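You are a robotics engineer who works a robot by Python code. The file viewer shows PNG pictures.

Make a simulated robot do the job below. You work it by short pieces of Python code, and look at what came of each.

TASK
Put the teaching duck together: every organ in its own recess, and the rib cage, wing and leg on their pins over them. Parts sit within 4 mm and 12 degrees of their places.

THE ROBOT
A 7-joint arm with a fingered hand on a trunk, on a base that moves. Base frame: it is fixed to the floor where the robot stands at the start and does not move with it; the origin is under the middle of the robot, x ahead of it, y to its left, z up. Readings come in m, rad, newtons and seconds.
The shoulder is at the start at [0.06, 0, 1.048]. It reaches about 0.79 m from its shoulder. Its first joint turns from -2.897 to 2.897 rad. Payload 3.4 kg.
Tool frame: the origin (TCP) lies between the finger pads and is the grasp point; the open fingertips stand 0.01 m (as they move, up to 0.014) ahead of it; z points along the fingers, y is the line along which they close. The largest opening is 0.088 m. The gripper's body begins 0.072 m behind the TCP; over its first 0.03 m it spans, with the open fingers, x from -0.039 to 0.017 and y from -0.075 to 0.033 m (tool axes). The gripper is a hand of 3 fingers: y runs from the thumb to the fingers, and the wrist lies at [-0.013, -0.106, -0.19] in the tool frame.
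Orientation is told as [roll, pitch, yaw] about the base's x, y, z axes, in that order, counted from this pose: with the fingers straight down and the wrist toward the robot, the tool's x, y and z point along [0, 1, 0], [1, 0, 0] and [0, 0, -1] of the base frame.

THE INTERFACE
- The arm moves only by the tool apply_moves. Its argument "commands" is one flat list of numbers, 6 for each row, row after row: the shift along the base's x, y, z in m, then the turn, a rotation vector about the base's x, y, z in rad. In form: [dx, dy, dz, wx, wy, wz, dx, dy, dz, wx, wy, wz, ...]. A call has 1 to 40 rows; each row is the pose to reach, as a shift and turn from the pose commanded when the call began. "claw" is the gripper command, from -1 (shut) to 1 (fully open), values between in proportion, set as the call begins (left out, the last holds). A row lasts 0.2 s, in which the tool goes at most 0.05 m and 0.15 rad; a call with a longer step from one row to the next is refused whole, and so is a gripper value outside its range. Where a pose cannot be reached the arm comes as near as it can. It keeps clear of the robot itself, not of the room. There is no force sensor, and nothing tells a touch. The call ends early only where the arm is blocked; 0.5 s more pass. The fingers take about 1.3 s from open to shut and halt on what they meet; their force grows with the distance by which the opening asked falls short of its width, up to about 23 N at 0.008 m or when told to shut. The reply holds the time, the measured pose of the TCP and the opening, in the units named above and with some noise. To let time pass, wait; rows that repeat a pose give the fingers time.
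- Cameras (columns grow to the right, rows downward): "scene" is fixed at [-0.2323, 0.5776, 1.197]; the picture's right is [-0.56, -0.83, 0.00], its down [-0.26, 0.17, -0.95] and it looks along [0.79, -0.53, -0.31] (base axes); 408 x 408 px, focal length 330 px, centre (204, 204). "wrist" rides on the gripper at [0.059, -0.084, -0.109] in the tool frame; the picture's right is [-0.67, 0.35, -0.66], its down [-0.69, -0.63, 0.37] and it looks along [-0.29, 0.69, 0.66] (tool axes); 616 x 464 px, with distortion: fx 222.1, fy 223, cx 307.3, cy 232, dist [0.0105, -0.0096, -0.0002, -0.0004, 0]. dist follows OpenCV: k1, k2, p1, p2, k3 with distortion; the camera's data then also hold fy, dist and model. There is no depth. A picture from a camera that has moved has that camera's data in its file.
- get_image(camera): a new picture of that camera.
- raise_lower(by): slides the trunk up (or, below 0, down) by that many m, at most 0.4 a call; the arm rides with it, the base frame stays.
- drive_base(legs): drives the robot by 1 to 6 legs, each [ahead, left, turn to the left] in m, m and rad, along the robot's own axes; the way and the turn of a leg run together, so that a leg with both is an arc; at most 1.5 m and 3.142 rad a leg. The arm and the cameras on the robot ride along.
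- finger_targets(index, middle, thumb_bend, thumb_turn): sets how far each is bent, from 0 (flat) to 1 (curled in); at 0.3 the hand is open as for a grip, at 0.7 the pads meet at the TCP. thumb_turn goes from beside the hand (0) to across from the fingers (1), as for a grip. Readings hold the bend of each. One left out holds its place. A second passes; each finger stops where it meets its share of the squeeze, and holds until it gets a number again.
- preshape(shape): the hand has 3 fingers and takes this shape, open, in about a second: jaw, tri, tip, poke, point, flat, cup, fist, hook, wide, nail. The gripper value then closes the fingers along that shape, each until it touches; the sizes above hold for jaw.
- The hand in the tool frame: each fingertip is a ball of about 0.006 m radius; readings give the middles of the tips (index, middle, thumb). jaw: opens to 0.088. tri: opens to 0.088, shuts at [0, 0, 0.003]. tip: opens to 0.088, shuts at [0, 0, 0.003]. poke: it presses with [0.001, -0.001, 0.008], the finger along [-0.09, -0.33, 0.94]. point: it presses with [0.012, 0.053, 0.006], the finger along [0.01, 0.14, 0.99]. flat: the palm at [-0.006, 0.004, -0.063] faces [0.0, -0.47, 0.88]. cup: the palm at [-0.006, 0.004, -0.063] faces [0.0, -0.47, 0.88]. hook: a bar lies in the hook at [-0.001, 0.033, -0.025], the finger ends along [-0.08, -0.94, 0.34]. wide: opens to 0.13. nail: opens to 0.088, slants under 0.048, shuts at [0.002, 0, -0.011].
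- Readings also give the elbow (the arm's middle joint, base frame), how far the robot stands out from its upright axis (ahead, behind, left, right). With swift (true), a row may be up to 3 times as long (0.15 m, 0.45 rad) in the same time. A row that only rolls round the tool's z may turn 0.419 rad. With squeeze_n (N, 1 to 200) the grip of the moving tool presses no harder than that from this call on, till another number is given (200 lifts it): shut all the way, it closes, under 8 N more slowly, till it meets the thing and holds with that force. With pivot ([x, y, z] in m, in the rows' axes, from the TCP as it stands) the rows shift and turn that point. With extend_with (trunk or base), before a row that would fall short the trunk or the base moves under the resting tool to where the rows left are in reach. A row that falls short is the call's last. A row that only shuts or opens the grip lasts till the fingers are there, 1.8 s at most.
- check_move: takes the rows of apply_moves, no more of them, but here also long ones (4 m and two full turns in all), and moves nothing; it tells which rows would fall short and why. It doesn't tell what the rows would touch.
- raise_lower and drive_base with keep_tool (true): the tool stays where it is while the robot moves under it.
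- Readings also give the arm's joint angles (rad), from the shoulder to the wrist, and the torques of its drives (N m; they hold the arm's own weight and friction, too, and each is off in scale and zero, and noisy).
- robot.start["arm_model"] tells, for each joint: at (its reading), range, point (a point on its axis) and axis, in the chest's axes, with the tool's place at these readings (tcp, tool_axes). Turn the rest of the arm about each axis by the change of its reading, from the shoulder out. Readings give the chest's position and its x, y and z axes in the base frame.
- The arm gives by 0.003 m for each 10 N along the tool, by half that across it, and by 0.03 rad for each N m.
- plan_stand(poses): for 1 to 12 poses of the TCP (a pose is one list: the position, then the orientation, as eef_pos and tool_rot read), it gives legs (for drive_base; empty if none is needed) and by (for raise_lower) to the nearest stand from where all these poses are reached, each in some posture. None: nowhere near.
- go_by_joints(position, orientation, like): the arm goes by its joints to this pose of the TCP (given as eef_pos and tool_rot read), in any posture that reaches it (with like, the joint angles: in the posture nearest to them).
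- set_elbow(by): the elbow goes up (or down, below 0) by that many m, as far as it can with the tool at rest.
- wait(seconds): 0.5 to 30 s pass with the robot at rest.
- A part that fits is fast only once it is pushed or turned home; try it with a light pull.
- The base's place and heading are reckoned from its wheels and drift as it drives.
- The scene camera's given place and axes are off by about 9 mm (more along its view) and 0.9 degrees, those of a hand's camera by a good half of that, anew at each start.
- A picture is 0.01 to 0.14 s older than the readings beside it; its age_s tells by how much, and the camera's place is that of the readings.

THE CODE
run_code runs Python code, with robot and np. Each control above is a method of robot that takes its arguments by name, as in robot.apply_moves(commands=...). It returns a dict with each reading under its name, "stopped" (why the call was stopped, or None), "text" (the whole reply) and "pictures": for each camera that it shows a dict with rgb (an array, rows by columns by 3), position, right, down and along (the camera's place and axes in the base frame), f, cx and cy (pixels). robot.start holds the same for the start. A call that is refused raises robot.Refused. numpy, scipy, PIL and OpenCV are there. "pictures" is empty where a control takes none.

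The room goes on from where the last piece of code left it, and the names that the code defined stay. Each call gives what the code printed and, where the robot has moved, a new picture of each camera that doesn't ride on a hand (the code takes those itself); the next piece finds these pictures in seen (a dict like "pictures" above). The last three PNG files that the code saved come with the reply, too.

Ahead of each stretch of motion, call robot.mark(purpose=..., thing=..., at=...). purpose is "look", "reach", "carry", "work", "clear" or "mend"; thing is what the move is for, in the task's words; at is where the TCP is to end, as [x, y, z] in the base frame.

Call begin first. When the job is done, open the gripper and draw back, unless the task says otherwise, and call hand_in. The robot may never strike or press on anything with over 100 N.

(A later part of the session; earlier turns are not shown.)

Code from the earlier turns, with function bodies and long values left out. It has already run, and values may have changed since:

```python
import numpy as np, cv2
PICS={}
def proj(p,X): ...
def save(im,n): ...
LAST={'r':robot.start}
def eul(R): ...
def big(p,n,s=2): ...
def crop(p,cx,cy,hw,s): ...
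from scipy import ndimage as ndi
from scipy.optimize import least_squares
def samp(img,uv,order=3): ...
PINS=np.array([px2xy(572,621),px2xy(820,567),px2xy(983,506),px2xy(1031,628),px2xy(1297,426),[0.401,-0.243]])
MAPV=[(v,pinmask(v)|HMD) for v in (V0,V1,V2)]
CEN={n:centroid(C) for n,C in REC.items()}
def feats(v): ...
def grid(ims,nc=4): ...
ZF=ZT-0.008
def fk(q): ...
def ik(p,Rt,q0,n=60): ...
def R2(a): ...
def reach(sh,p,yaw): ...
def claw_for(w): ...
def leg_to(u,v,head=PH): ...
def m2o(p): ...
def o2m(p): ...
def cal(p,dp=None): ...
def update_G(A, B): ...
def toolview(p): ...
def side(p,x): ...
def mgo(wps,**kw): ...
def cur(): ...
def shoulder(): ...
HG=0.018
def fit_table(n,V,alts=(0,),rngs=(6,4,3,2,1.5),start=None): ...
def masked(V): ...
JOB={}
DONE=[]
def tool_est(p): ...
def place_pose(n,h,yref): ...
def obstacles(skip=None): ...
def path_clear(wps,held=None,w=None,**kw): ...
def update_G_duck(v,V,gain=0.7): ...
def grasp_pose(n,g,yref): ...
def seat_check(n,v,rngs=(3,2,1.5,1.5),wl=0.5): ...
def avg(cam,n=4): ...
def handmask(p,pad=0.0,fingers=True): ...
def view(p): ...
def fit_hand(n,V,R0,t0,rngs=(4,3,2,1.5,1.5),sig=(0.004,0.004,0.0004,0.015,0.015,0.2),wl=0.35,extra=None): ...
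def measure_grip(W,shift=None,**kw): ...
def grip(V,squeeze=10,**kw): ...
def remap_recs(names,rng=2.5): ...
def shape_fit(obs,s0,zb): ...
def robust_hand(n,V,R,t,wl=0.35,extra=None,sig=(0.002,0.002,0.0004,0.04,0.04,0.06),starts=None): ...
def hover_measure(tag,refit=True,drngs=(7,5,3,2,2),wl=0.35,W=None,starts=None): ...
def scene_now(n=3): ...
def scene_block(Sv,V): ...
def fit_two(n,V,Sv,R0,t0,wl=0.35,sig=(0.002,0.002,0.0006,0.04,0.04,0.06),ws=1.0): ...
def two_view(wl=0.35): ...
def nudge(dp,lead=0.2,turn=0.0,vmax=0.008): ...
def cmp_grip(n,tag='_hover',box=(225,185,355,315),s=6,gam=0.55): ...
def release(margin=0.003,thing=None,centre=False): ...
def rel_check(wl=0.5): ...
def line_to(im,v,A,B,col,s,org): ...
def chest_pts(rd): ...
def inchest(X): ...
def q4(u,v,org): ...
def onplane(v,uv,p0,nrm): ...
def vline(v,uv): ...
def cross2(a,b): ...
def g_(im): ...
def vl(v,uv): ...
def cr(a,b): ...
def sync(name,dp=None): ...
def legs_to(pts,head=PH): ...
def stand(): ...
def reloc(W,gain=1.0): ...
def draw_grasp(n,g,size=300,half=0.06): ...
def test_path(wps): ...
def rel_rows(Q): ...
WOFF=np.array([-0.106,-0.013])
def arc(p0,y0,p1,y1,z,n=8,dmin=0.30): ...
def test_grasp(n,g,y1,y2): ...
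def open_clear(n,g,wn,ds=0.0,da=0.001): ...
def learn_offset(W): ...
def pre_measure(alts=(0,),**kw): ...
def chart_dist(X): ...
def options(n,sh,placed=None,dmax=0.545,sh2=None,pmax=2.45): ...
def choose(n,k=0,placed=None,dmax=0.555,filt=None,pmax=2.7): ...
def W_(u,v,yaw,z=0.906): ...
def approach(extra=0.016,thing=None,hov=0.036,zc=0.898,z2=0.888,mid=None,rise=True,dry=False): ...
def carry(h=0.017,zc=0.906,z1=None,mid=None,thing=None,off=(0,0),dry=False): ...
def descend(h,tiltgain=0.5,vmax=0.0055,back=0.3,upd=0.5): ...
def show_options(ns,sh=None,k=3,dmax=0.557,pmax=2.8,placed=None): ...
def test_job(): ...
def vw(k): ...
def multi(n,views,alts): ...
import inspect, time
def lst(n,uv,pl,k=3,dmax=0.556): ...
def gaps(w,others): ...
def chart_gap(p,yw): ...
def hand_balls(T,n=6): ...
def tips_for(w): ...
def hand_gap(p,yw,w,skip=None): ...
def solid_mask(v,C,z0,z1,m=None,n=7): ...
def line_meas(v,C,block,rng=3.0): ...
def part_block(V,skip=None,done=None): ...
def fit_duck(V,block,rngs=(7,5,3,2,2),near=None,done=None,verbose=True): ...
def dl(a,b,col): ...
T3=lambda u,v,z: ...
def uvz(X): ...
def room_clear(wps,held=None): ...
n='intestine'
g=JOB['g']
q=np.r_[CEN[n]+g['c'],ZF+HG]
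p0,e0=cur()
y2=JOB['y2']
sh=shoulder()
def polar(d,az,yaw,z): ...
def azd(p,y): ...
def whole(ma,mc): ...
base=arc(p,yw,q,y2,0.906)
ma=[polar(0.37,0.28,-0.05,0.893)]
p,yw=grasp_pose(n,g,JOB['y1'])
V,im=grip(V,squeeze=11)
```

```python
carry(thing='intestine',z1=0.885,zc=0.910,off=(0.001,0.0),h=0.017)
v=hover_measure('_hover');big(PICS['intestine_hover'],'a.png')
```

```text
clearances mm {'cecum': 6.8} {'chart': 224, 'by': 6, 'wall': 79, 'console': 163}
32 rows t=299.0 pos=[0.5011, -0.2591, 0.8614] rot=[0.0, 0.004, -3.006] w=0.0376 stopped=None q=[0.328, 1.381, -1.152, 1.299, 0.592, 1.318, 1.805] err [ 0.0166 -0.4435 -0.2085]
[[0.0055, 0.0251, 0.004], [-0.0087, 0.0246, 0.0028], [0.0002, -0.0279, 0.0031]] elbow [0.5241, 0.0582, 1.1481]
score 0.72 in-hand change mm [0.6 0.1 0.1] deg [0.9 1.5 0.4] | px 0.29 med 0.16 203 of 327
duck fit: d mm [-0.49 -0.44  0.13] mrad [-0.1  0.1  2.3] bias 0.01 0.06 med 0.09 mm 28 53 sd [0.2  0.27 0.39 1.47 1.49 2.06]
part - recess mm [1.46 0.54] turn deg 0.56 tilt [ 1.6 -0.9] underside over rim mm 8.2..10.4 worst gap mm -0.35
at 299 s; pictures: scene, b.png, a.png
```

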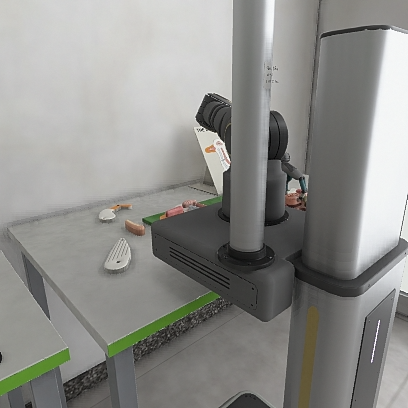

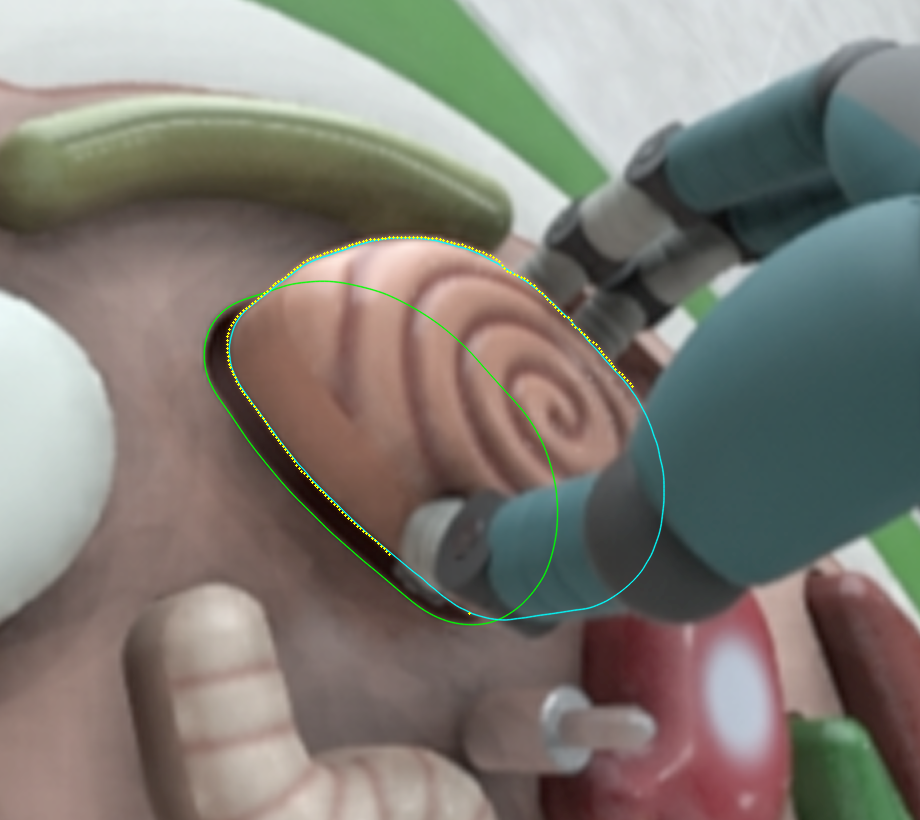

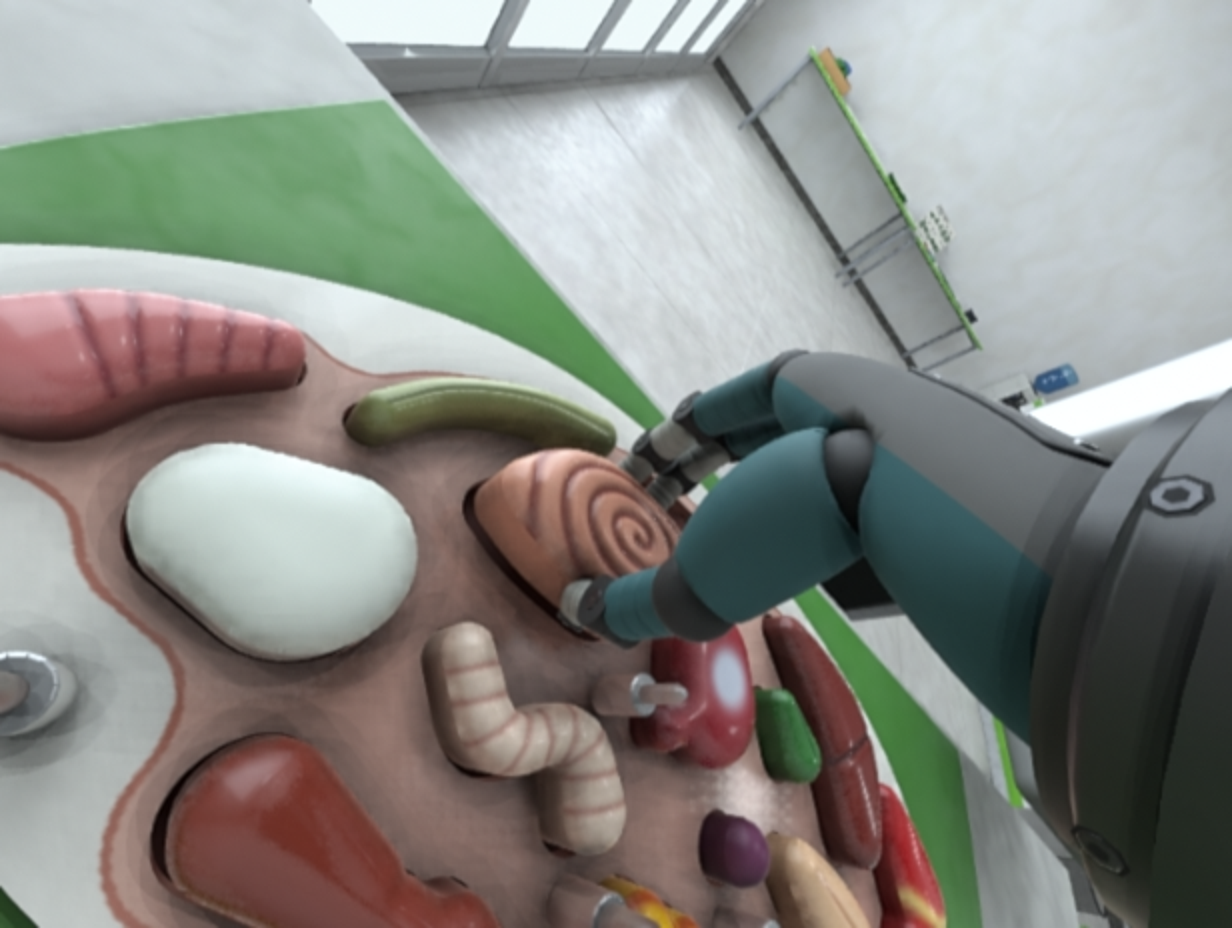

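```python
descend(0.0096,tiltgain=0.3,back=0.0,upd=0.4)
v=hover_measure('_low',refit=False,drngs=(4,3,2,2))
```

```text
G [0.0056 0.0031 0.0007] -0.0123
shift mm [-1.6  -0.41 -6.99] turn deg [-0.27 -0.48 -0.56] dev [-0.2  0.4  0. ]
3 rows t=300.0 pos=[0.4994, -0.2598, 0.8536] rot=[0.005, 0.01, -3.016] w=0.0376 stopped=None q=[0.333, 1.389, -1.143, 1.304, 0.602, 1.302, 1.813] err [-0.0748 -0.7557 -1.0211]
[[0.0055, 0.0251, 0.004], [-0.0087, 0.0246, 0.0028], [0.0002, -0.0279, 0.0031]]
duck fit: d mm [-1.17  0.03  0.27] mrad [-0.2  0.   1.7] bias 0.00 0.06 med 0.09 mm 0 49 sd [0.28 0.47 0.42 1.48 1.49 3.33]
part - recess mm [-0.19 -0.31] turn deg 0.14 tilt [ 1.1 -0.6] underside over rim mm 1.3..2.9 worst gap mm 0.96
at 300 s; pictures: scene, b.png
```

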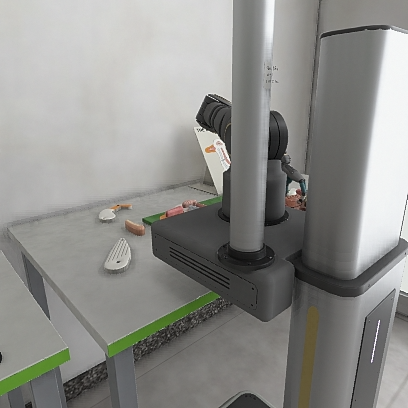

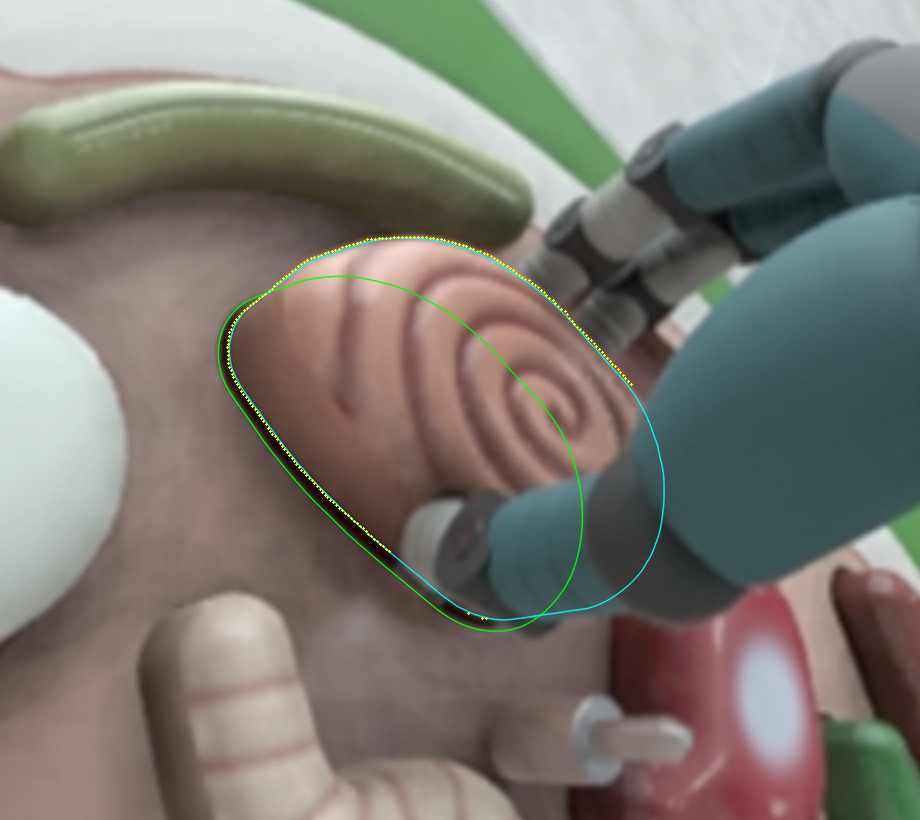

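```python
nudge([0.0001,0.0002,-0.0093],lead=0.2,vmax=0.005)
v=hover_measure('_seat',refit=False,drngs=(4,3,2,2));print(LAST['r']['fingertips'])
pt,Rt=JOB['v']['T'];yw=eul(Rt)[2]
for w,s in ((0.051,-0.002),(0.052,-0.0015),(0.054,0)):
    T=tips_for(w)+[0,s,0];print(w,s,gaps(T,['cecum','oviduct']),hand_gap(pt+Rt[:,1]*s,yw,w))
```

```text
2 rows t=300.8 pos=[0.4988, -0.2601, 0.8435] rot=[0.005, 0.008, -3.016] w=0.0376 stopped=None q=[0.342, 1.408, -1.131, 1.292, 0.609, 1.29, 1.824] err [-0.7773 -1.2545 -1.8211]
duck fit: d mm [-0.61  0.32  0.11] mrad [-0.3 -0.1  1.1] bias 0.00 0.03 med 0.07 mm 0 49 sd [0.28 0.46 0.41 1.45 1.49 3.21]
part - recess mm [ 0.04 -0.54] turn deg -0.03 tilt [ 1.2 -0.6] underside over rim mm -8.1..-6.6 worst gap mm 0.76
[[0.0055, 0.0251, 0.004], [-0.0087, 0.0246, 0.0028], [0.0002, -0.0279, 0.0031]]
0.051 -0.002 {'intestine': array([3.2, 3.9, 0.8]), 'cecum': array([ 3.8, 16.2, 61. ]), 'oviduct': array([30.5, 32.5, 14.5]), 'pin': array([59.1, 54.2, 27. ])} {'cecum': 1.6}
0.052 -0.0015 {'intestine': array([4.2, 4.9, 0.8]), 'cecum': array([ 3.3, 15.9, 61. ]), 'oviduct': array([30.5, 32.4, 14.5]), 'pin': array([58.2, 53.2, 27. ])} {'cecum': 1.2}
0.054 0 {'intestine': array([6.7, 7.4, 0.3]), 'cecum': array([ 2. , 15.2, 60.6]), 'oviduct': array([30.6, 32.3, 14.9]), 'pin': array([56. , 50.8, 27. ])} {'cecum': 0.4}
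at 301 s; pictures: scene, b.png
```

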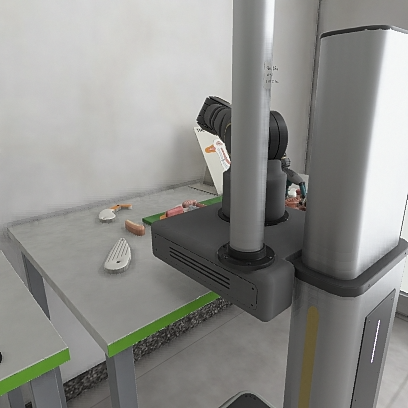

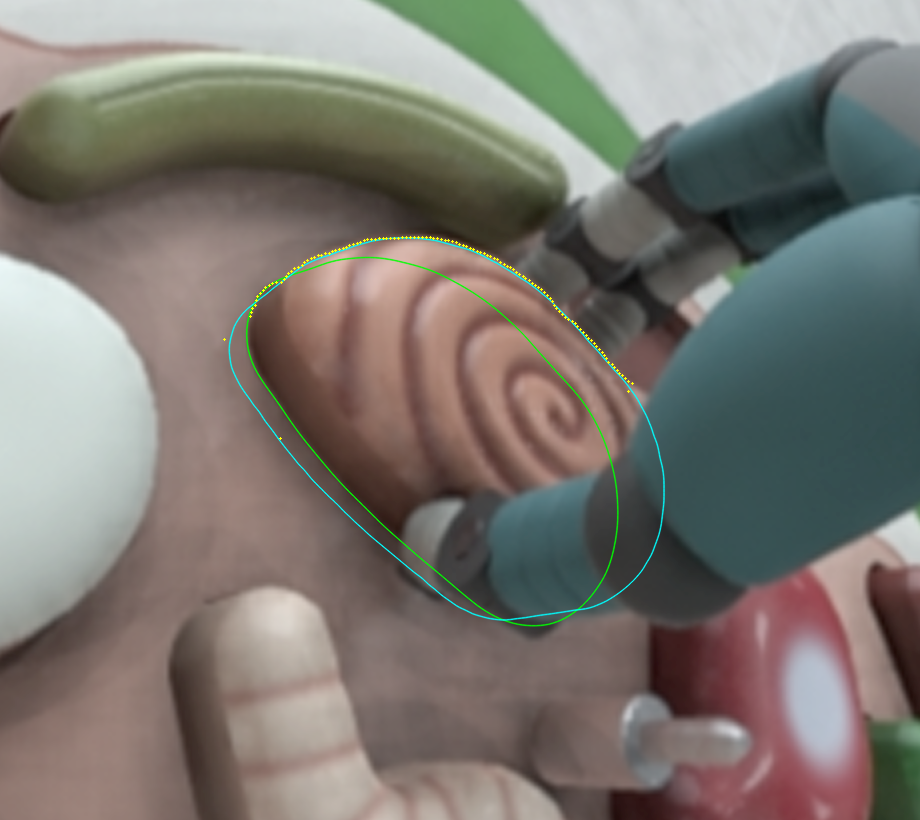

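```python
release(margin=0.003,thing='intestine',centre=True)
save(rel_check(0.4),'c.png')
show_options(['pancreas'],k=4)
choose('pancreas',pmax=2.8);test_job();g=JOB['g']
for w in (g['w'],g['w']+0.006): print(hand_gap(np.r_[CEN['pancreas']+g['c']+0.002*g['a'],ZF+HG],JOB['y2'],w))
approach(thing='pancreas',dry=True,zc=0.898,z2=0.885)
```

```text
4 rows t=302.5 pos=[0.5013, -0.2579, 0.8443] rot=[0.005, 0.008, -3.016] w=0.0554 stopped=None q=[0.342, 1.41, -1.129, 1.286, 0.609, 1.293, 1.827] err [ 0.2096  0.7556 -1.0211]
[[0.0053, 0.0324, 0.0035], [-0.0087, 0.0313, 0.0039], [0.0002, -0.0334, 0.0023]]
duck fit: d mm [-1.01 -0.17  0.34] mrad [-0.3 -0.1  1.9] bias 0.00 0.06 med 0.10 mm 0 49 sd [0.29 0.47 0.41 1.46 1.49 3.34]
intestine seat: mm [-0.  -0.6  0.6] deg [ 0.6  0.7 -0.2] 68
pancreas cost 3.1 al 0.35 w 0.023 yaws -1.27 0.35 wrist 0.410 0.413 clear 0.0136
pancreas cost 4.5 al 3.42 w 0.021 yaws 1.80 -2.86 wrist 0.432 0.413 clear 0.0131
pancreas al 0.35 s -0.002 |c| 0.003 w 0.023 cost 1.4 dif -0.0008 yaws -1.27 0.35 wrist 0.41 0.41 clear 0.0136 [0.01 0.1  0.13] {'pin': 0.0136}
every row is in reach
{'pin': 5.6, 'gizzard': 4.1, 'intestine': 7.7}
{'pin': 5.4, 'gizzard': 2.4, 'intestine': 6.7}
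clearances mm {'pins': 10.2, 'cecum': 2.1, 'intestine': 2.4} {'chart': 225, 'by': 6, 'wall': 218, 'console': 218}
at 303 s; pictures: scene, c.png, a.png
```

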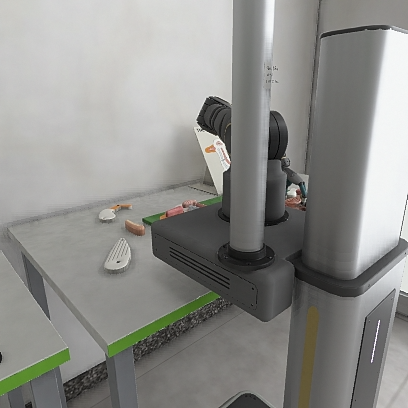

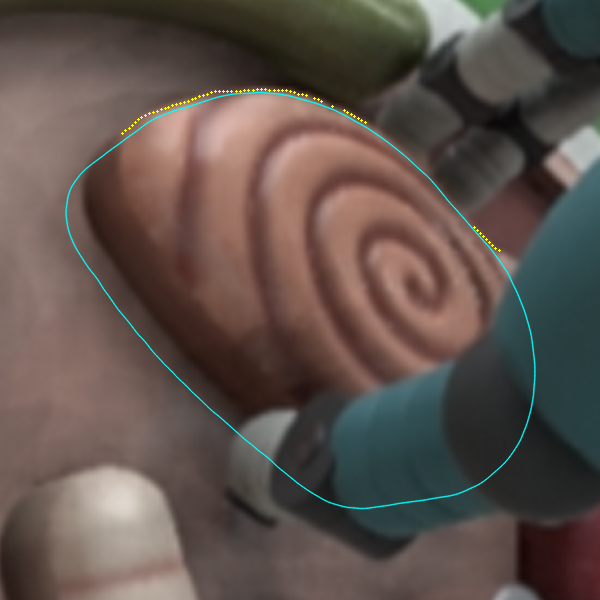

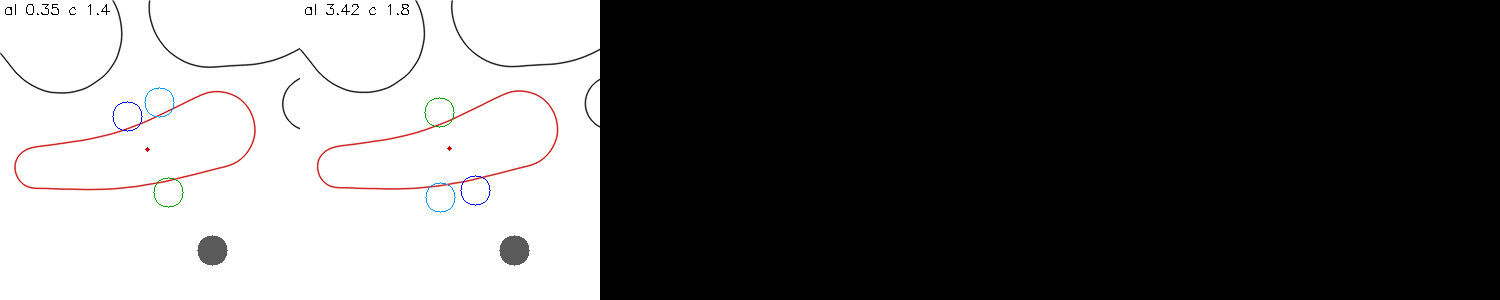

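```python
def pic_name(v_):
    nm=[k for k,p in PICS.items() if p['rgb'] is v_['rgb']];return nm[0] if nm else None
FV={}
for v_,bl_ in MAPV: FV[pic_name(v_)]=v_
order=list(DONE)
def refit_view(k,done):
    V_=view(PICS[k]);bl=part_block(V_,done=done);v_,_,_=fit_duck(V_,bl,(12,8,5,3,2,2),done=done,verbose=False);return v_
FV['drive4']=refit_view('drive4',order[:11]);FV['drive5']=refit_view('drive5',order[:15])
for k in list(PICS):
    if k.endswith('_rel'):
        o=k.split('_')[0];v_=refit_view(k,order[:order.index(o)+1])
        if 'sd' in v_ and v_['sd'][:2].max()<0.0005: FV[k]=v_
FV['egg_hover']=refit_view('egg_hover',order[:15])
print({k:(np.round(v_['d'][:3]*1000,1).tolist() if 'd' in v_ else None) for k,v_ in FV.items()})
def pin_views(i,k=8):
    out=[]
    for nm,v_ in FV.items():
        X=np.array([np.r_[PINS[i],0.85],np.r_[PINS[i],0.87]]);D=X-v_['position'];d=np.linalg.norm(D,axis=1);fw=D@np.array(v_['along'])/d
        if fw.min()<0.5: continue
        U=proj(v_,X)
        if U.min()<12 or U[:,0].max()>604 or U[:,1].max()>452: continue
        hm=v_['hm'] if 'hm' in v_ else np.zeros((464,616),np.uint8)
        if samp(hm,U,0).max()>0: continue
        out.append((d[0]*fw[0]**1.0,nm))
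    return [nm for _,nm in sorted(out)[:k]]
def pin_crop(v_,i,S=230):
    X=np.array([np.r_[PINS[i],z] for z in (0.833,0.851,0.86,0.87)]);U=proj(v_,X);d=np.linalg.norm(X[2]-v_['position']);hw=max(222*0.022/d,np.abs(U-U[1:3].mean(0)).max()*1.1);c=U[1:3].mean(0)
    im=crop(v_,c[0],c[1],hw,S/2/hw);im=cv2.resize(im,(S,S))
    for u in U: cv2.circle(im,tuple(((u-c+hw)*S/2/hw).round().astype(int).tolist()),2,(0,255,255),-1)
    return im
ims=[]
for i in range(6):
    vs=pin_views(i);row=[]
    for nm in vs: im=pin_crop(FV[nm],i);cv2.putText(im,nm,(2,12),0,0.4,(255,255,0),1);row.append(im)
    ims+=row+[np.zeros((230,230,3),np.uint8)]*(8-len(row))
save(grid(ims,8),'a.png')
```

```text
{'W0': None, 'W1': None, 'W2': None, 'spleen_hover': [1.3, -0.7, -0.2], 'spleen_seat': [1.3, 0.4, -0.3], 'esoph_hover': [-0.8, 0.5, -0.7], 'esoph_seat': [-0.0, -0.5, -0.5], 'liver_hover': [0.7, 0.6, 0.1], 'drive2': [-0.6, 1.7, -0.3], 'oviduct_hover': [-2.2, 1.1, 0.4], 'stomach_hover': [0.6, 0.3, 0.3], 'gizzard_hover': [-1.6, 1.1, -0.1], 'ovary_hover': [0.4, -1.3, -0.6], 'heart_hover': [-1.2, -1.3, 0.4], 'kidney_hover': [-1.1, 1.2, 0.5], 'trachea_hover': [0.1, -1.3, -0.1], 'brain_hover': [1.1, -0.0, -0.6], 'cloaca_hover': [-0.4, -1.3, -0.1], 'cloaca_low': [1.2, -0.8, 0.2], 'egg_hover': [-1.8, 1.7, 0.3], 'egg_low': [-0.1, 0.9, -0.3], 'tongue_hover': [0.8, -0.5, -0.0], 'lung_hover': [1.4, -0.8, 0.0], 'intestine_hover': [-0.5, -0.4, 0.1], 'drive4': [-1.2, 2.1, 0.3], 'drive5': [-0.3, 0.6, -0.0], 'cecum_rel': [-0.7, 1.8, 0.5], 'spleen_rel': [2.6, 1.0, 0.1], 'esoph_rel': [2.7, -0.4, -0.2], 'liver_rel': [2.6, 1.8, 0.4], 'oviduct_rel': [-2.2, 3.2, 0.5], 'stomach_rel': [0.5, 3.1, -0.1], 'gizzard_rel': [-2.3, 2.8, -0.3], 'gall_rel': [0.1, 2.7, -0.6], 'ovary_rel': [1.0, 1.6, 0.7], 'heart_rel': [0.7, 0.3, -0.3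], 'kidney_rel': [-1.5, 1.4, 0.1], 'trachea_rel': [-1.9, 0.0, 0.9], 'brain_rel': [0.7, 1.5, 0.2], 'cloaca_rel': [-0.4, 0.3, 0.1], 'egg_rel': [-1.0, 1.1, 0.3], 'lung_rel': [0.9, 0.8, -0.2], 'intestine_rel': [-1.0, -0.2, 0.3]}
at 303 s; pictures: a.png
```

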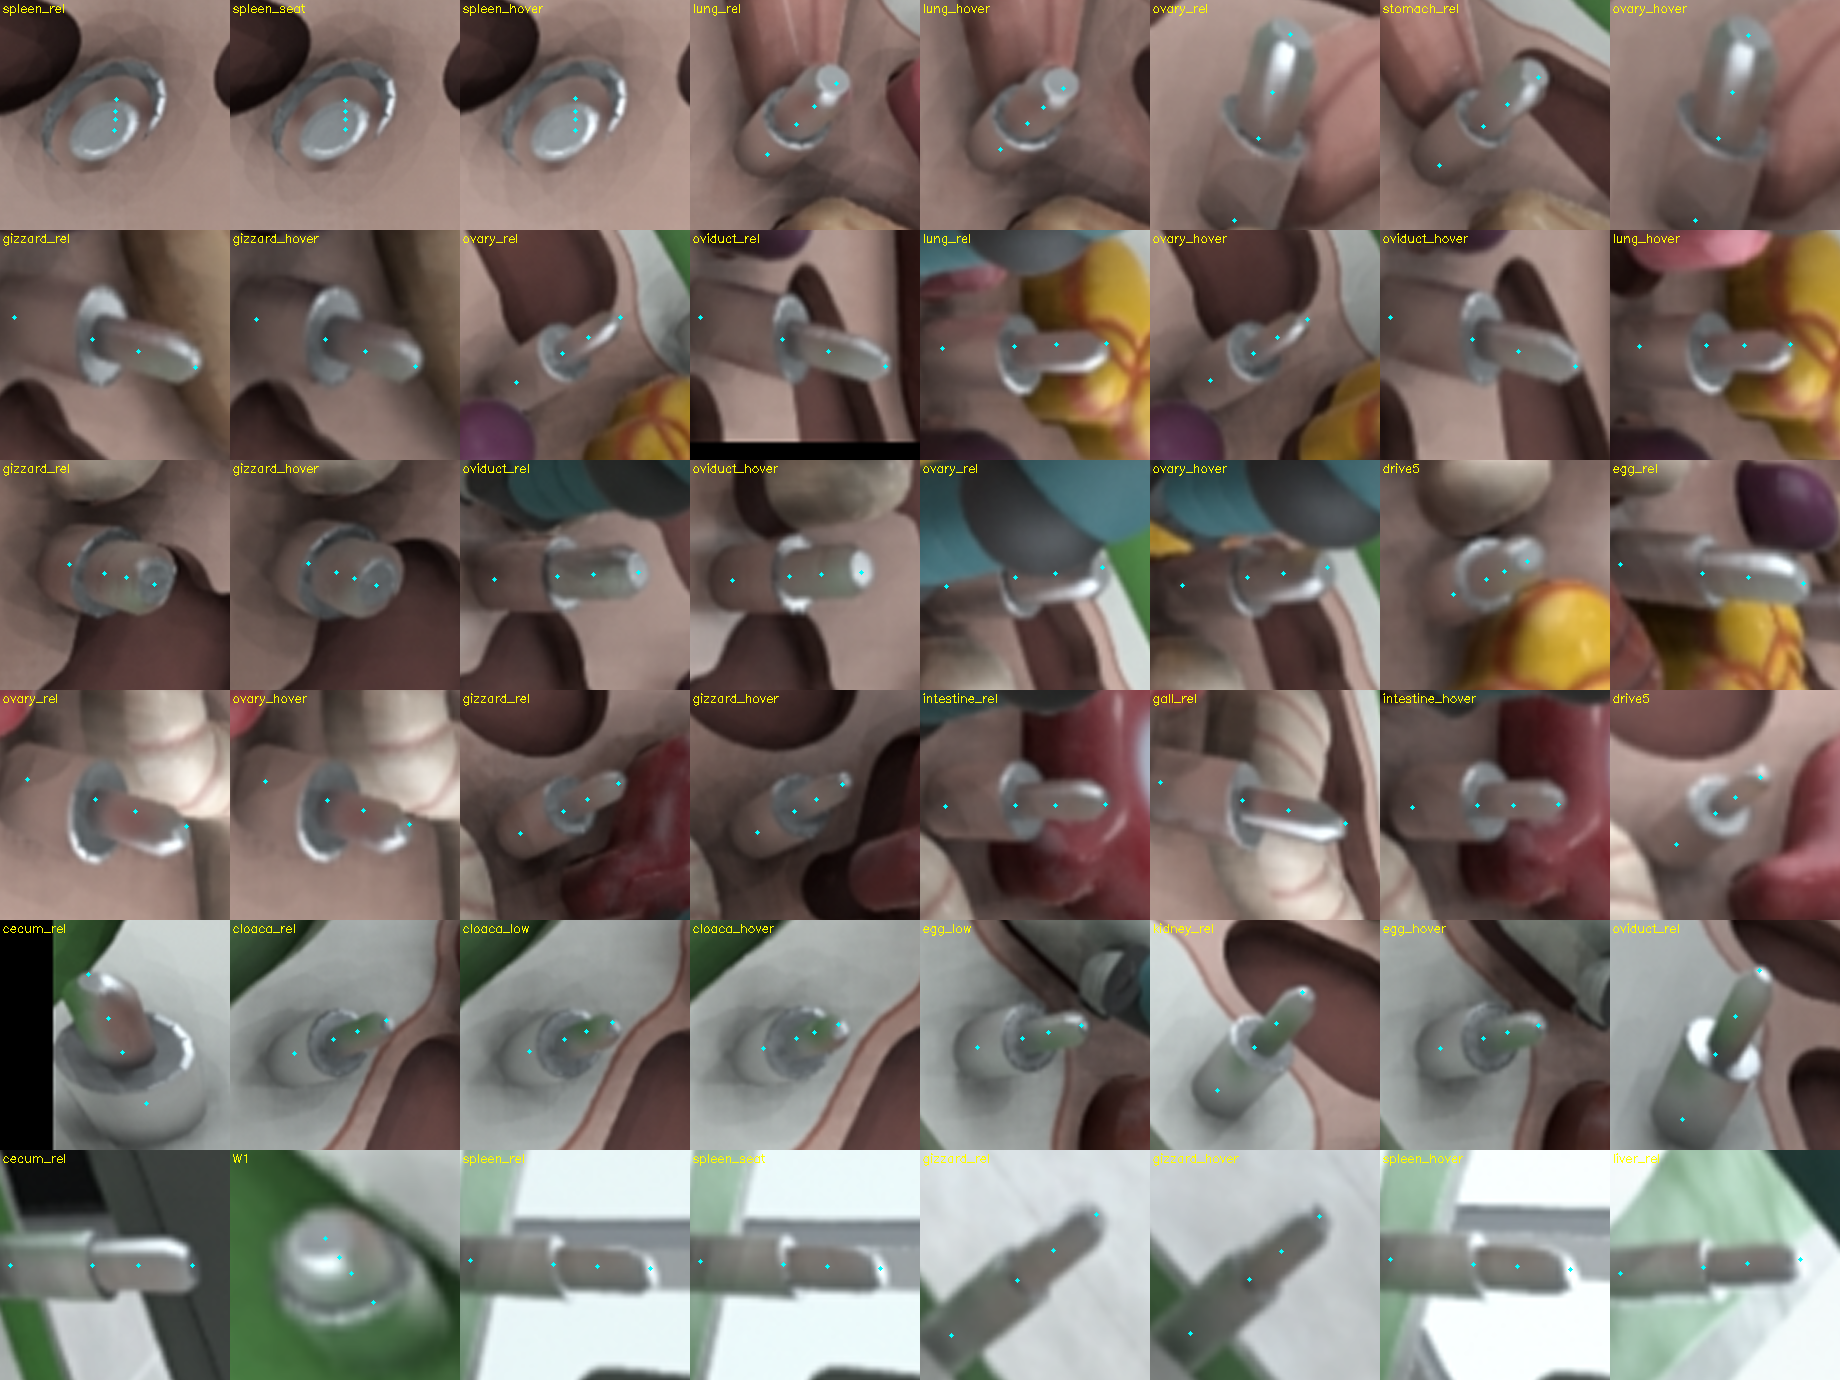

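```python
BIG=[True,False,True,False,False,True]
def pin_curves(v_,c,S,big):
    """image points and normals on the pin's outline; S=(zs,rpost,rbig,rsmall,zc,zt,dr)"""
    zs,rp,rb,rs,zc,zt,dr=S;r=rb if big else rs;cam=v_['position'];d=c-cam[:2];L=np.linalg.norm(d);az=np.arctan2(d[1],d[0]);P=[];Q=[];K=[]
    def circ(rad,z,a0,a1,n,k):
        a=np.linspace(a0,a1,n)+az;e=np.c_[np.cos(a),np.sin(a),0*a];X=np.r_[c,z]+rad*e;P.append(X);Q.append(np.c_[-e[:,1],e[:,0],0*a]);K.extend([k]*n)
    def sides(rad,z0,z1,n,k):
        if L<rad*1.5: return
        for s in (1,-1):
            a=az+s*(np.pi/2+np.arcsin(rad/L));P.append(np.c_[np.tile(c+rad*np.array([np.cos(a),np.sin(a)]),(n,1)),np.linspace(z0,z1,n)]);Q.append(np.tile([0,0,1.],(n,1)));K.extend([k]*n)
    circ(rp,zs,1.1,2*np.pi-1.1,22,0);sides(r,zs+0.003,zc-0.0005,9,1);sides(rp,zs-0.010,zs-0.002,5,2);circ(r-dr,zt,-1.2,1.2,7,3)
    return np.vstack(P),np.vstack(Q),np.array(K)
def pin_meas(v_,X,T,rng):
    U=proj(v_,X);t=proj(v_,X+0.0002*T)-U;n=np.c_[t[:,1],-t[:,0]];n/=np.linalg.norm(n,axis=1,keepdims=True)+1e-12
    s=np.arange(-rng-1.5,rng+1.51,0.1);Pp=U[:,None]+n[:,None]*s[None,:,None]
    pr=np.stack([ndi.map_coordinates(f,[Pp[...,1].clip(0,463),Pp[...,0].clip(0,615)],order=3,prefilter=False,mode='nearest')*w for f,w in zip(feats(v_),(0.7,1,1))],-1)
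    g=np.linalg.norm(ndi.gaussian_filter1d(pr,4,axis=1,order=1,mode='nearest'),axis=2);pk=(g>=np.roll(g,1,1))&(g>np.roll(g,-1,1));pk[:,:14]=False;pk[:,-14:]=False
    sc=g*pk*np.exp(-0.5*(s/(rng*0.8))**2);k=sc.argmax(1);i=np.arange(len(U));ok=(sc[i,k]>0)&(g[i,k]>0.15)
    if 'hm' in v_: ok&=samp(v_['hm'],U,0)==0
    return U+n*s[k][:,None],n,ok*np.minimum(g[i,k]/0.4,1)
PV=[(i,nm) for i in range(6) for nm in pin_views(i,14)]
z=np.r_[PINS.ravel(),0.8522,0.006,0.0044,0.003,0.866,0.870,0.0015]
for rng in (3,2.5,2,1.5,1.5):
    M=[]
    for i,nm in PV:
        X,T,K=pin_curves(FV[nm],z[2*i:2*i+2],z[12:],BIG[i]);M.append(pin_meas(FV[nm],X,T,rng))
    z0=z.copy()
    def f(z):
        r=[]
        for (i,nm),(E,n_,w) in zip(PV,M):
            X,_,_=pin_curves(FV[nm],z[2*i:2*i+2],z[12:],BIG[i])
            r.append(((proj(FV[nm],X)-E)*n_).sum(1)*w/0.5 if len(X)==len(E) else 0*w)
        return np.r_[np.concatenate(r),(z[16]-z0[16])/1e-5]
    z=least_squares(f,z,loss='cauchy',x_scale=0.001).x;print(((z[:12]-PINS.ravel())*1000).round(2),(z[12:]*1000).round(2))
PINS_F=z[:12].reshape(6,2);PS=z[12:]
ims=[]
for i in range(6):
    for nm in pin_views(i,8):
        v_=FV[nm];X,T,K=pin_curves(v_,PINS_F[i],PS,BIG[i]);U=proj(v_,X);c=(U.min(0)+U.max(0))/2;hw=np.ptp(U,axis=0).max()*0.7;im=cv2.resize(crop(v_,c[0],c[1],hw,115/hw),(230,230))
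        for u in U: cv2.circle(im,tuple(((u-c+hw)*115/hw).round().astype(int).tolist()),1,(0,255,255),-1)
        ims.append(im)
save(grid(ims,8),'a.png');print([np.linalg.norm(PINS_F[a]-PINS_F[b]).round(4) for a,b in((0,1),(2,4),(5,3))])
```

```text
[ 0.51  0.8  -0.69 -0.07 -0.39 -0.25 -0.8  -0.14 -0.54  0.52 -0.39  0.04] [852.78   5.91   4.14   2.77 866.   869.73   1.55]
[ 0.57  0.82 -0.72 -0.09 -0.38 -0.3  -0.91 -0.21 -0.55  0.57 -0.4   0.04] [852.92   5.92   4.13   2.76 866.   869.75   1.49]
[ 0.57  0.82 -0.71 -0.1  -0.38 -0.31 -0.98 -0.22 -0.55  0.56 -0.41  0.01] [852.93   5.93   4.13   2.77 866.   869.77   1.5 ]
[ 0.55  0.82 -0.71 -0.11 -0.39 -0.31 -1.03 -0.21 -0.55  0.55 -0.43 -0.  ] [852.9    5.95   4.14   2.76 866.   869.8    1.52]
[ 0.54  0.82 -0.71 -0.11 -0.4  -0.31 -1.03 -0.2  -0.55  0.55 -0.44 -0.01] [852.89   5.95   4.15   2.76 866.   869.82   1.53]
[np.float64(0.1022), np.float64(0.1287), np.float64(0.1308)]
at 303 s; pictures: a.png
```

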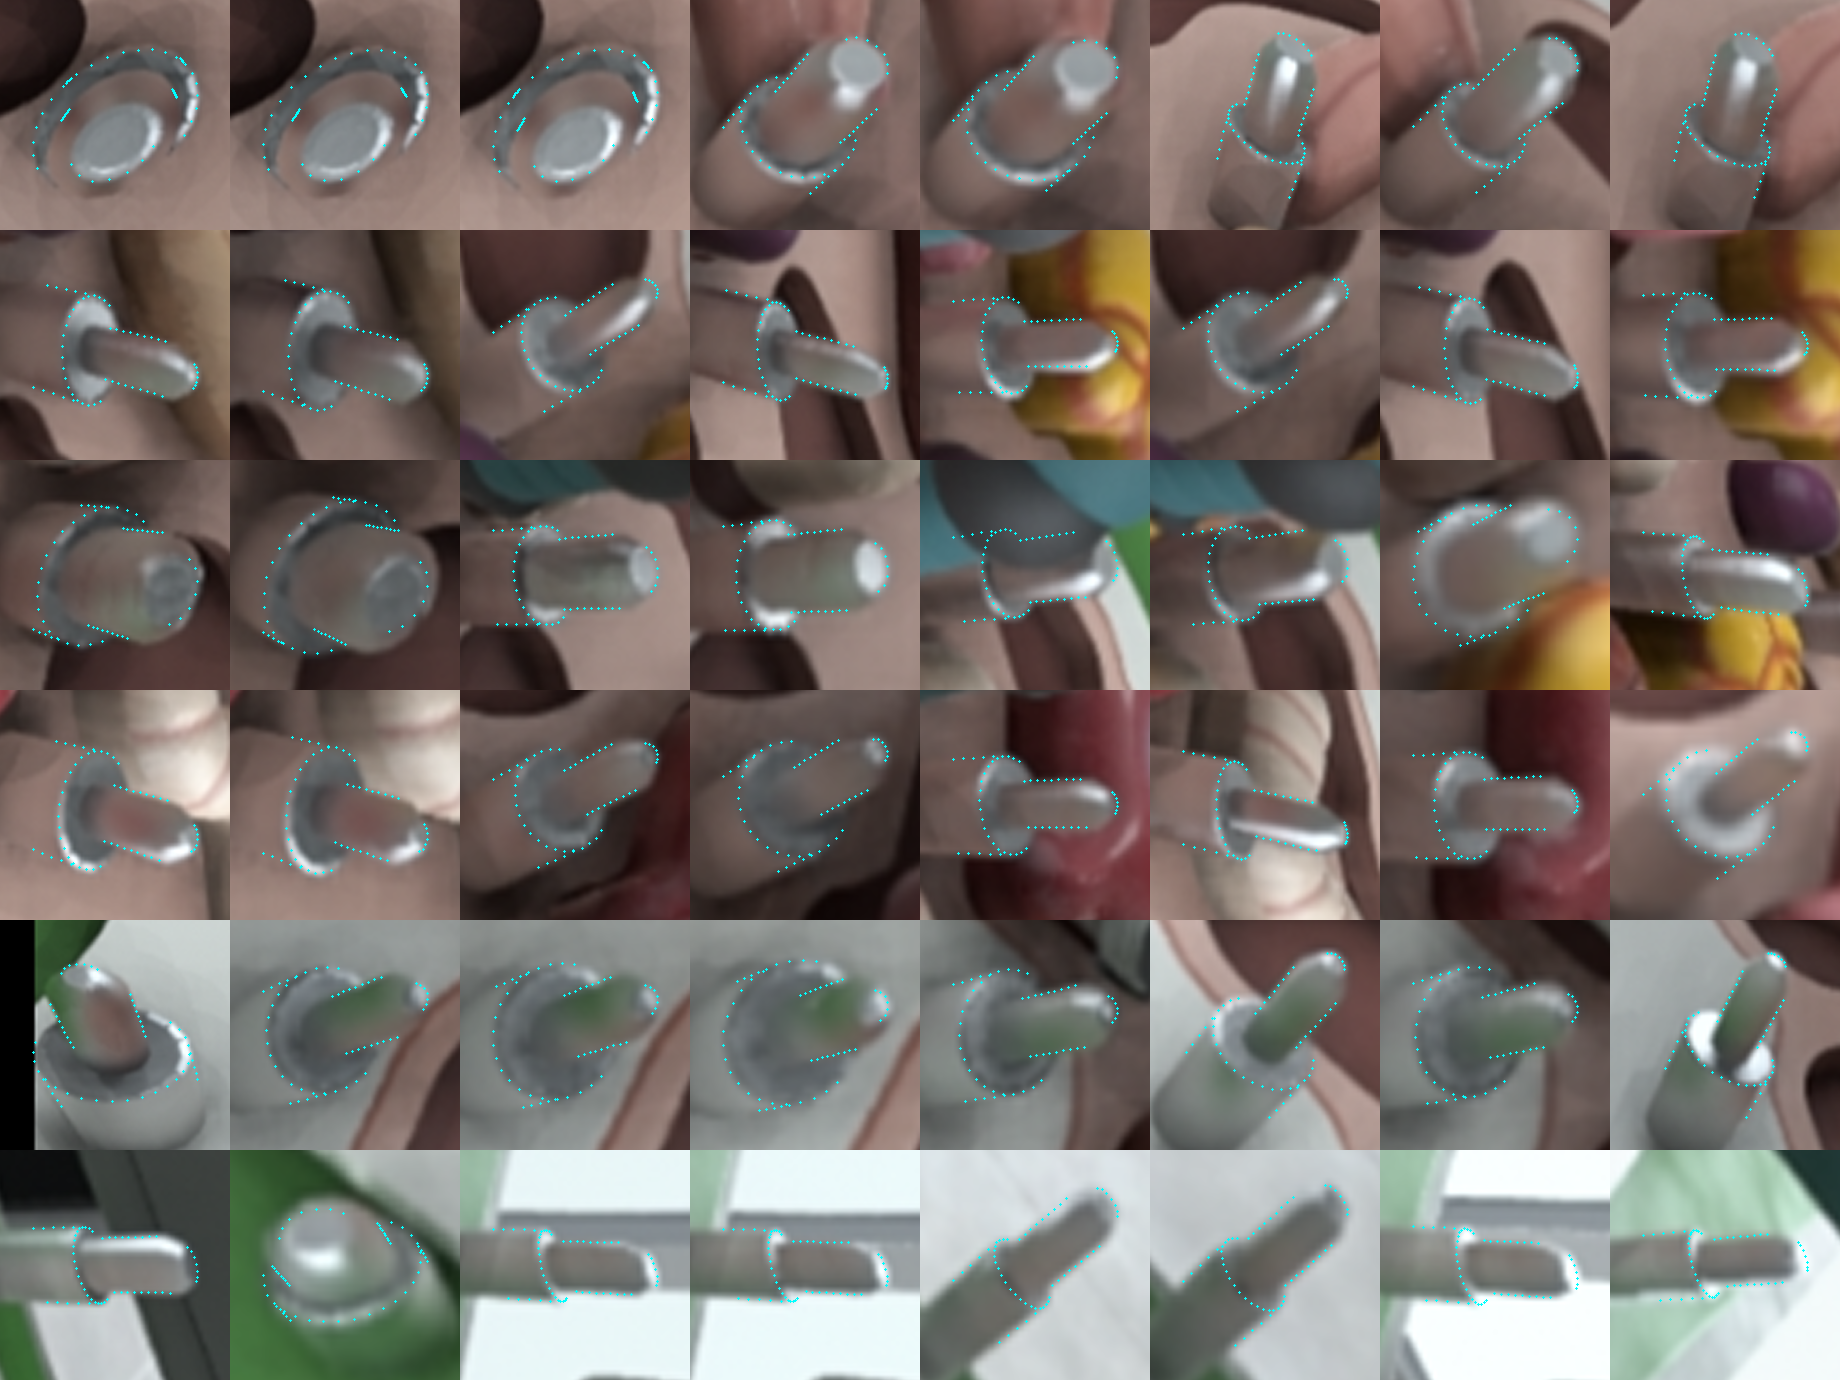

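```python
PINS=PINS_F.copy()
print(hand_gap(np.r_[CEN['pancreas']+g['c']+0.002*g['a'],ZF+HG],JOB['y2'],g['w']+0.006))
approach(thing='pancreas',zc=0.900,z2=0.885)
V,im=pre_measure(alts=(0,np.pi));save(im,'b.png')
```

```text
{'pin': 5.7, 'gizzard': 2.4, 'intestine': 6.7}
clearances mm {'pins': 11.0, 'cecum': 2.1, 'intestine': 2.4} {'chart': 225, 'by': 6, 'wall': 218, 'console': 218}
16 rows t=308.0 pos=[0.6721, 0.2513, 0.8551] rot=[0.003, 0.001, -1.285] w=0.0371 stopped=None q=[-1.208, 1.138, -1.025, 1.772, 0.384, 0.833, 1.595] err [ 0.7266  0.9116 -0.0101]
elbow [0.3601, 0.3676, 1.2015] chest z 1.1099
aim offset mm [ 1.1  0.5 -1.1]
pancreas fit [(np.float64(0.18), [0.6662, 0.2554, -1.6176]), (np.float64(1.19), [0.6701, 0.2606, 1.54])] moved mm [ 1.3  0.3 -1.2]
at 308 s; pictures: scene, a.png, b.png
```

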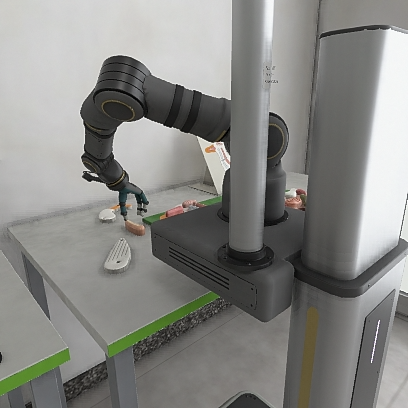

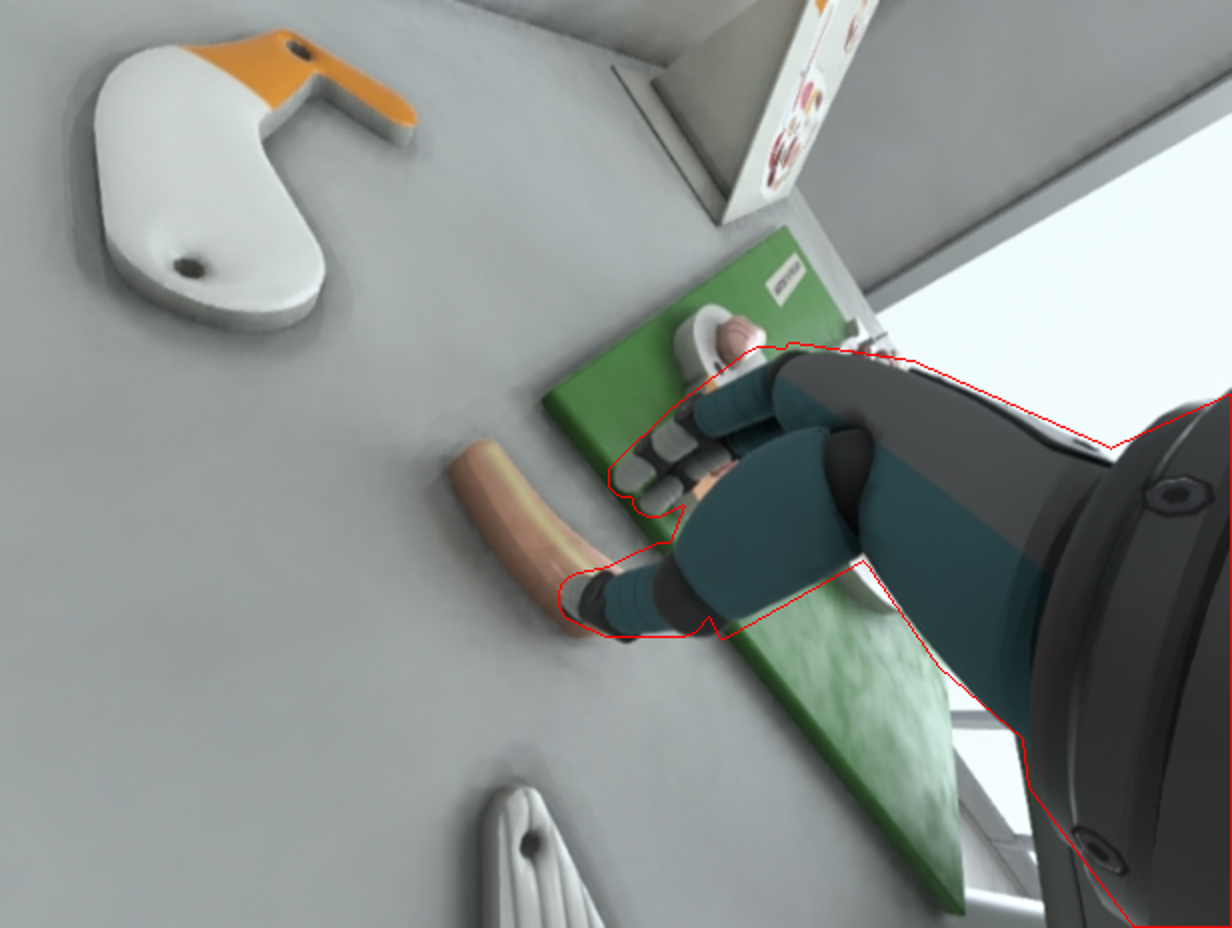

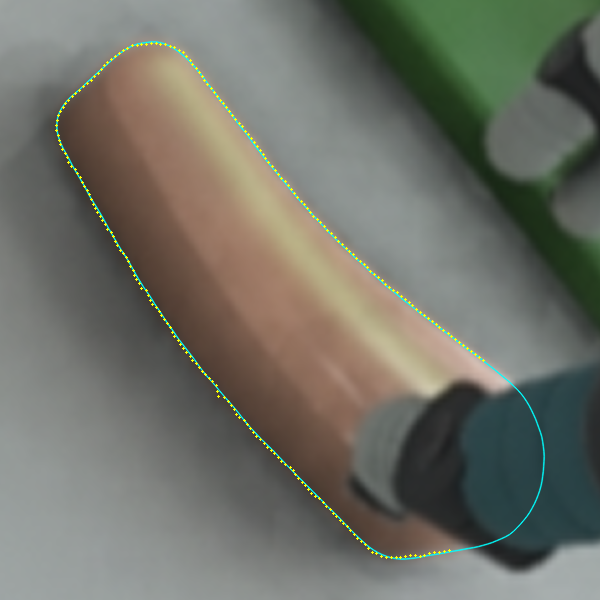

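```python
V,im=grip(V,squeeze=10);save(im,'b.png')
carry(thing='pancreas',dry=True,z1=0.880,zc=0.908,off=(-0.001,0.001))
```

```text
3 rows t=309.2 pos=[0.6728, 0.25, 0.8185] rot=[0.003, 0.001, -1.285] w=0.0371 stopped=None q=[-1.176, 1.234, -0.976, 1.731, 0.447, 0.791, 1.607] err [ 0.4221 -0.5489 -0.9214]
t=310.5 pos=[0.6727, 0.2498, 0.8184] rot=[0.003, 0.001, -1.285] w=0.0154 stopped=None q=[-1.176, 1.234, -0.976, 1.731, 0.447, 0.791, 1.607] [[0.0056, 0.0111, 0.0045], [-0.0086, 0.0123, 0.0028], [0.0001, -0.0172, 0.0019]] expected w 0.0226
in hand: d mm [-1.51  0.91  0.03] deg [-0.    0.16  3.72] grow px 0.24 med 0.14 248 of 348
part origin in tool mm [ 0.9 -2.3 16.8]
clearances mm {} {'chart': 191, 'by': 0, 'wall': 218, 'console': 218}
at 311 s; pictures: scene, b.png
```

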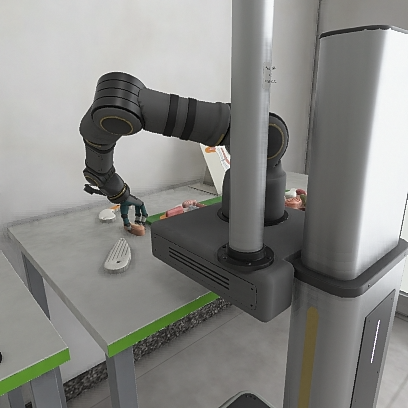

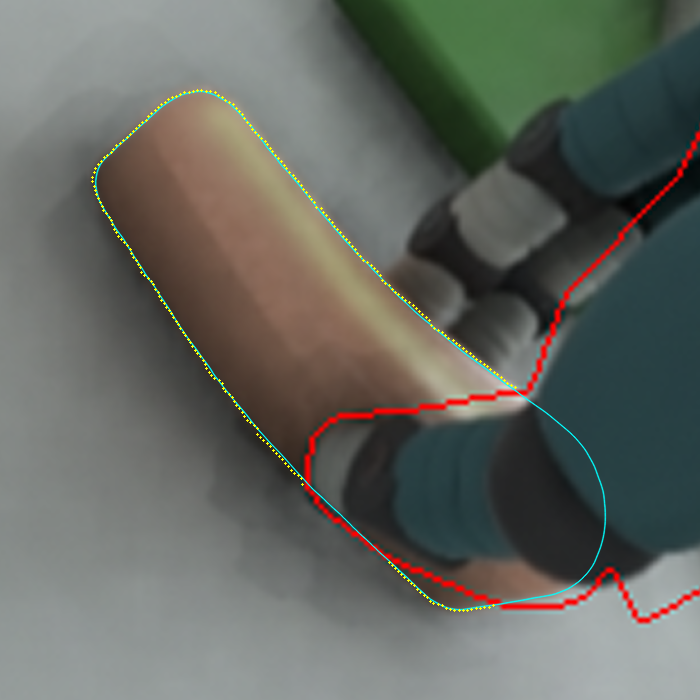

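```python
carry(thing='pancreas',z1=0.880,zc=0.908,off=(0.0,0.0005),h=0.017)
v=hover_measure('_hover');big(PICS['pancreas_hover'],'a.png')
```

```text
clearances mm {'gizzard': 11.9} {'chart': 191, 'by': 0, 'wall': 218, 'console': 218}
20 rows t=315.9 pos=[0.4478, -0.2201, 0.8595] rot=[0.003, -0.002, 0.266] w=0.0141 stopped=None q=[1.267, 0.745, -0.295, 1.812, -2.068, -1.018, 0.721] err [ 0.8576 -0.9343  0.1339]
[[0.0062, 0.0096, 0.004], [-0.0086, 0.0123, 0.0028], [0.0005, -0.0176, 0.0029]] elbow [0.3501, -0.048, 1.2806]
score 0.77 in-hand change mm [-0.8  0.4  0.2] deg [ 0.9  1.2 -0. ] | px 0.26 med 0.11 250 of 349
duck fit: d mm [ 0.86 -1.17 -0.07] mrad [ 0.2 -0.2  0.6] bias -0.16 -0.04 med 0.11 mm 51 257 sd [0.16 0.19 0.16 0.89 1.13 0.85]
part - recess mm [ 0.69 -0.38] turn deg -0.15 tilt [ 1.  -0.7] underside over rim mm 8.5..10.0 worst gap mm 0.55
at 316 s; pictures: scene, b.png, a.png
```

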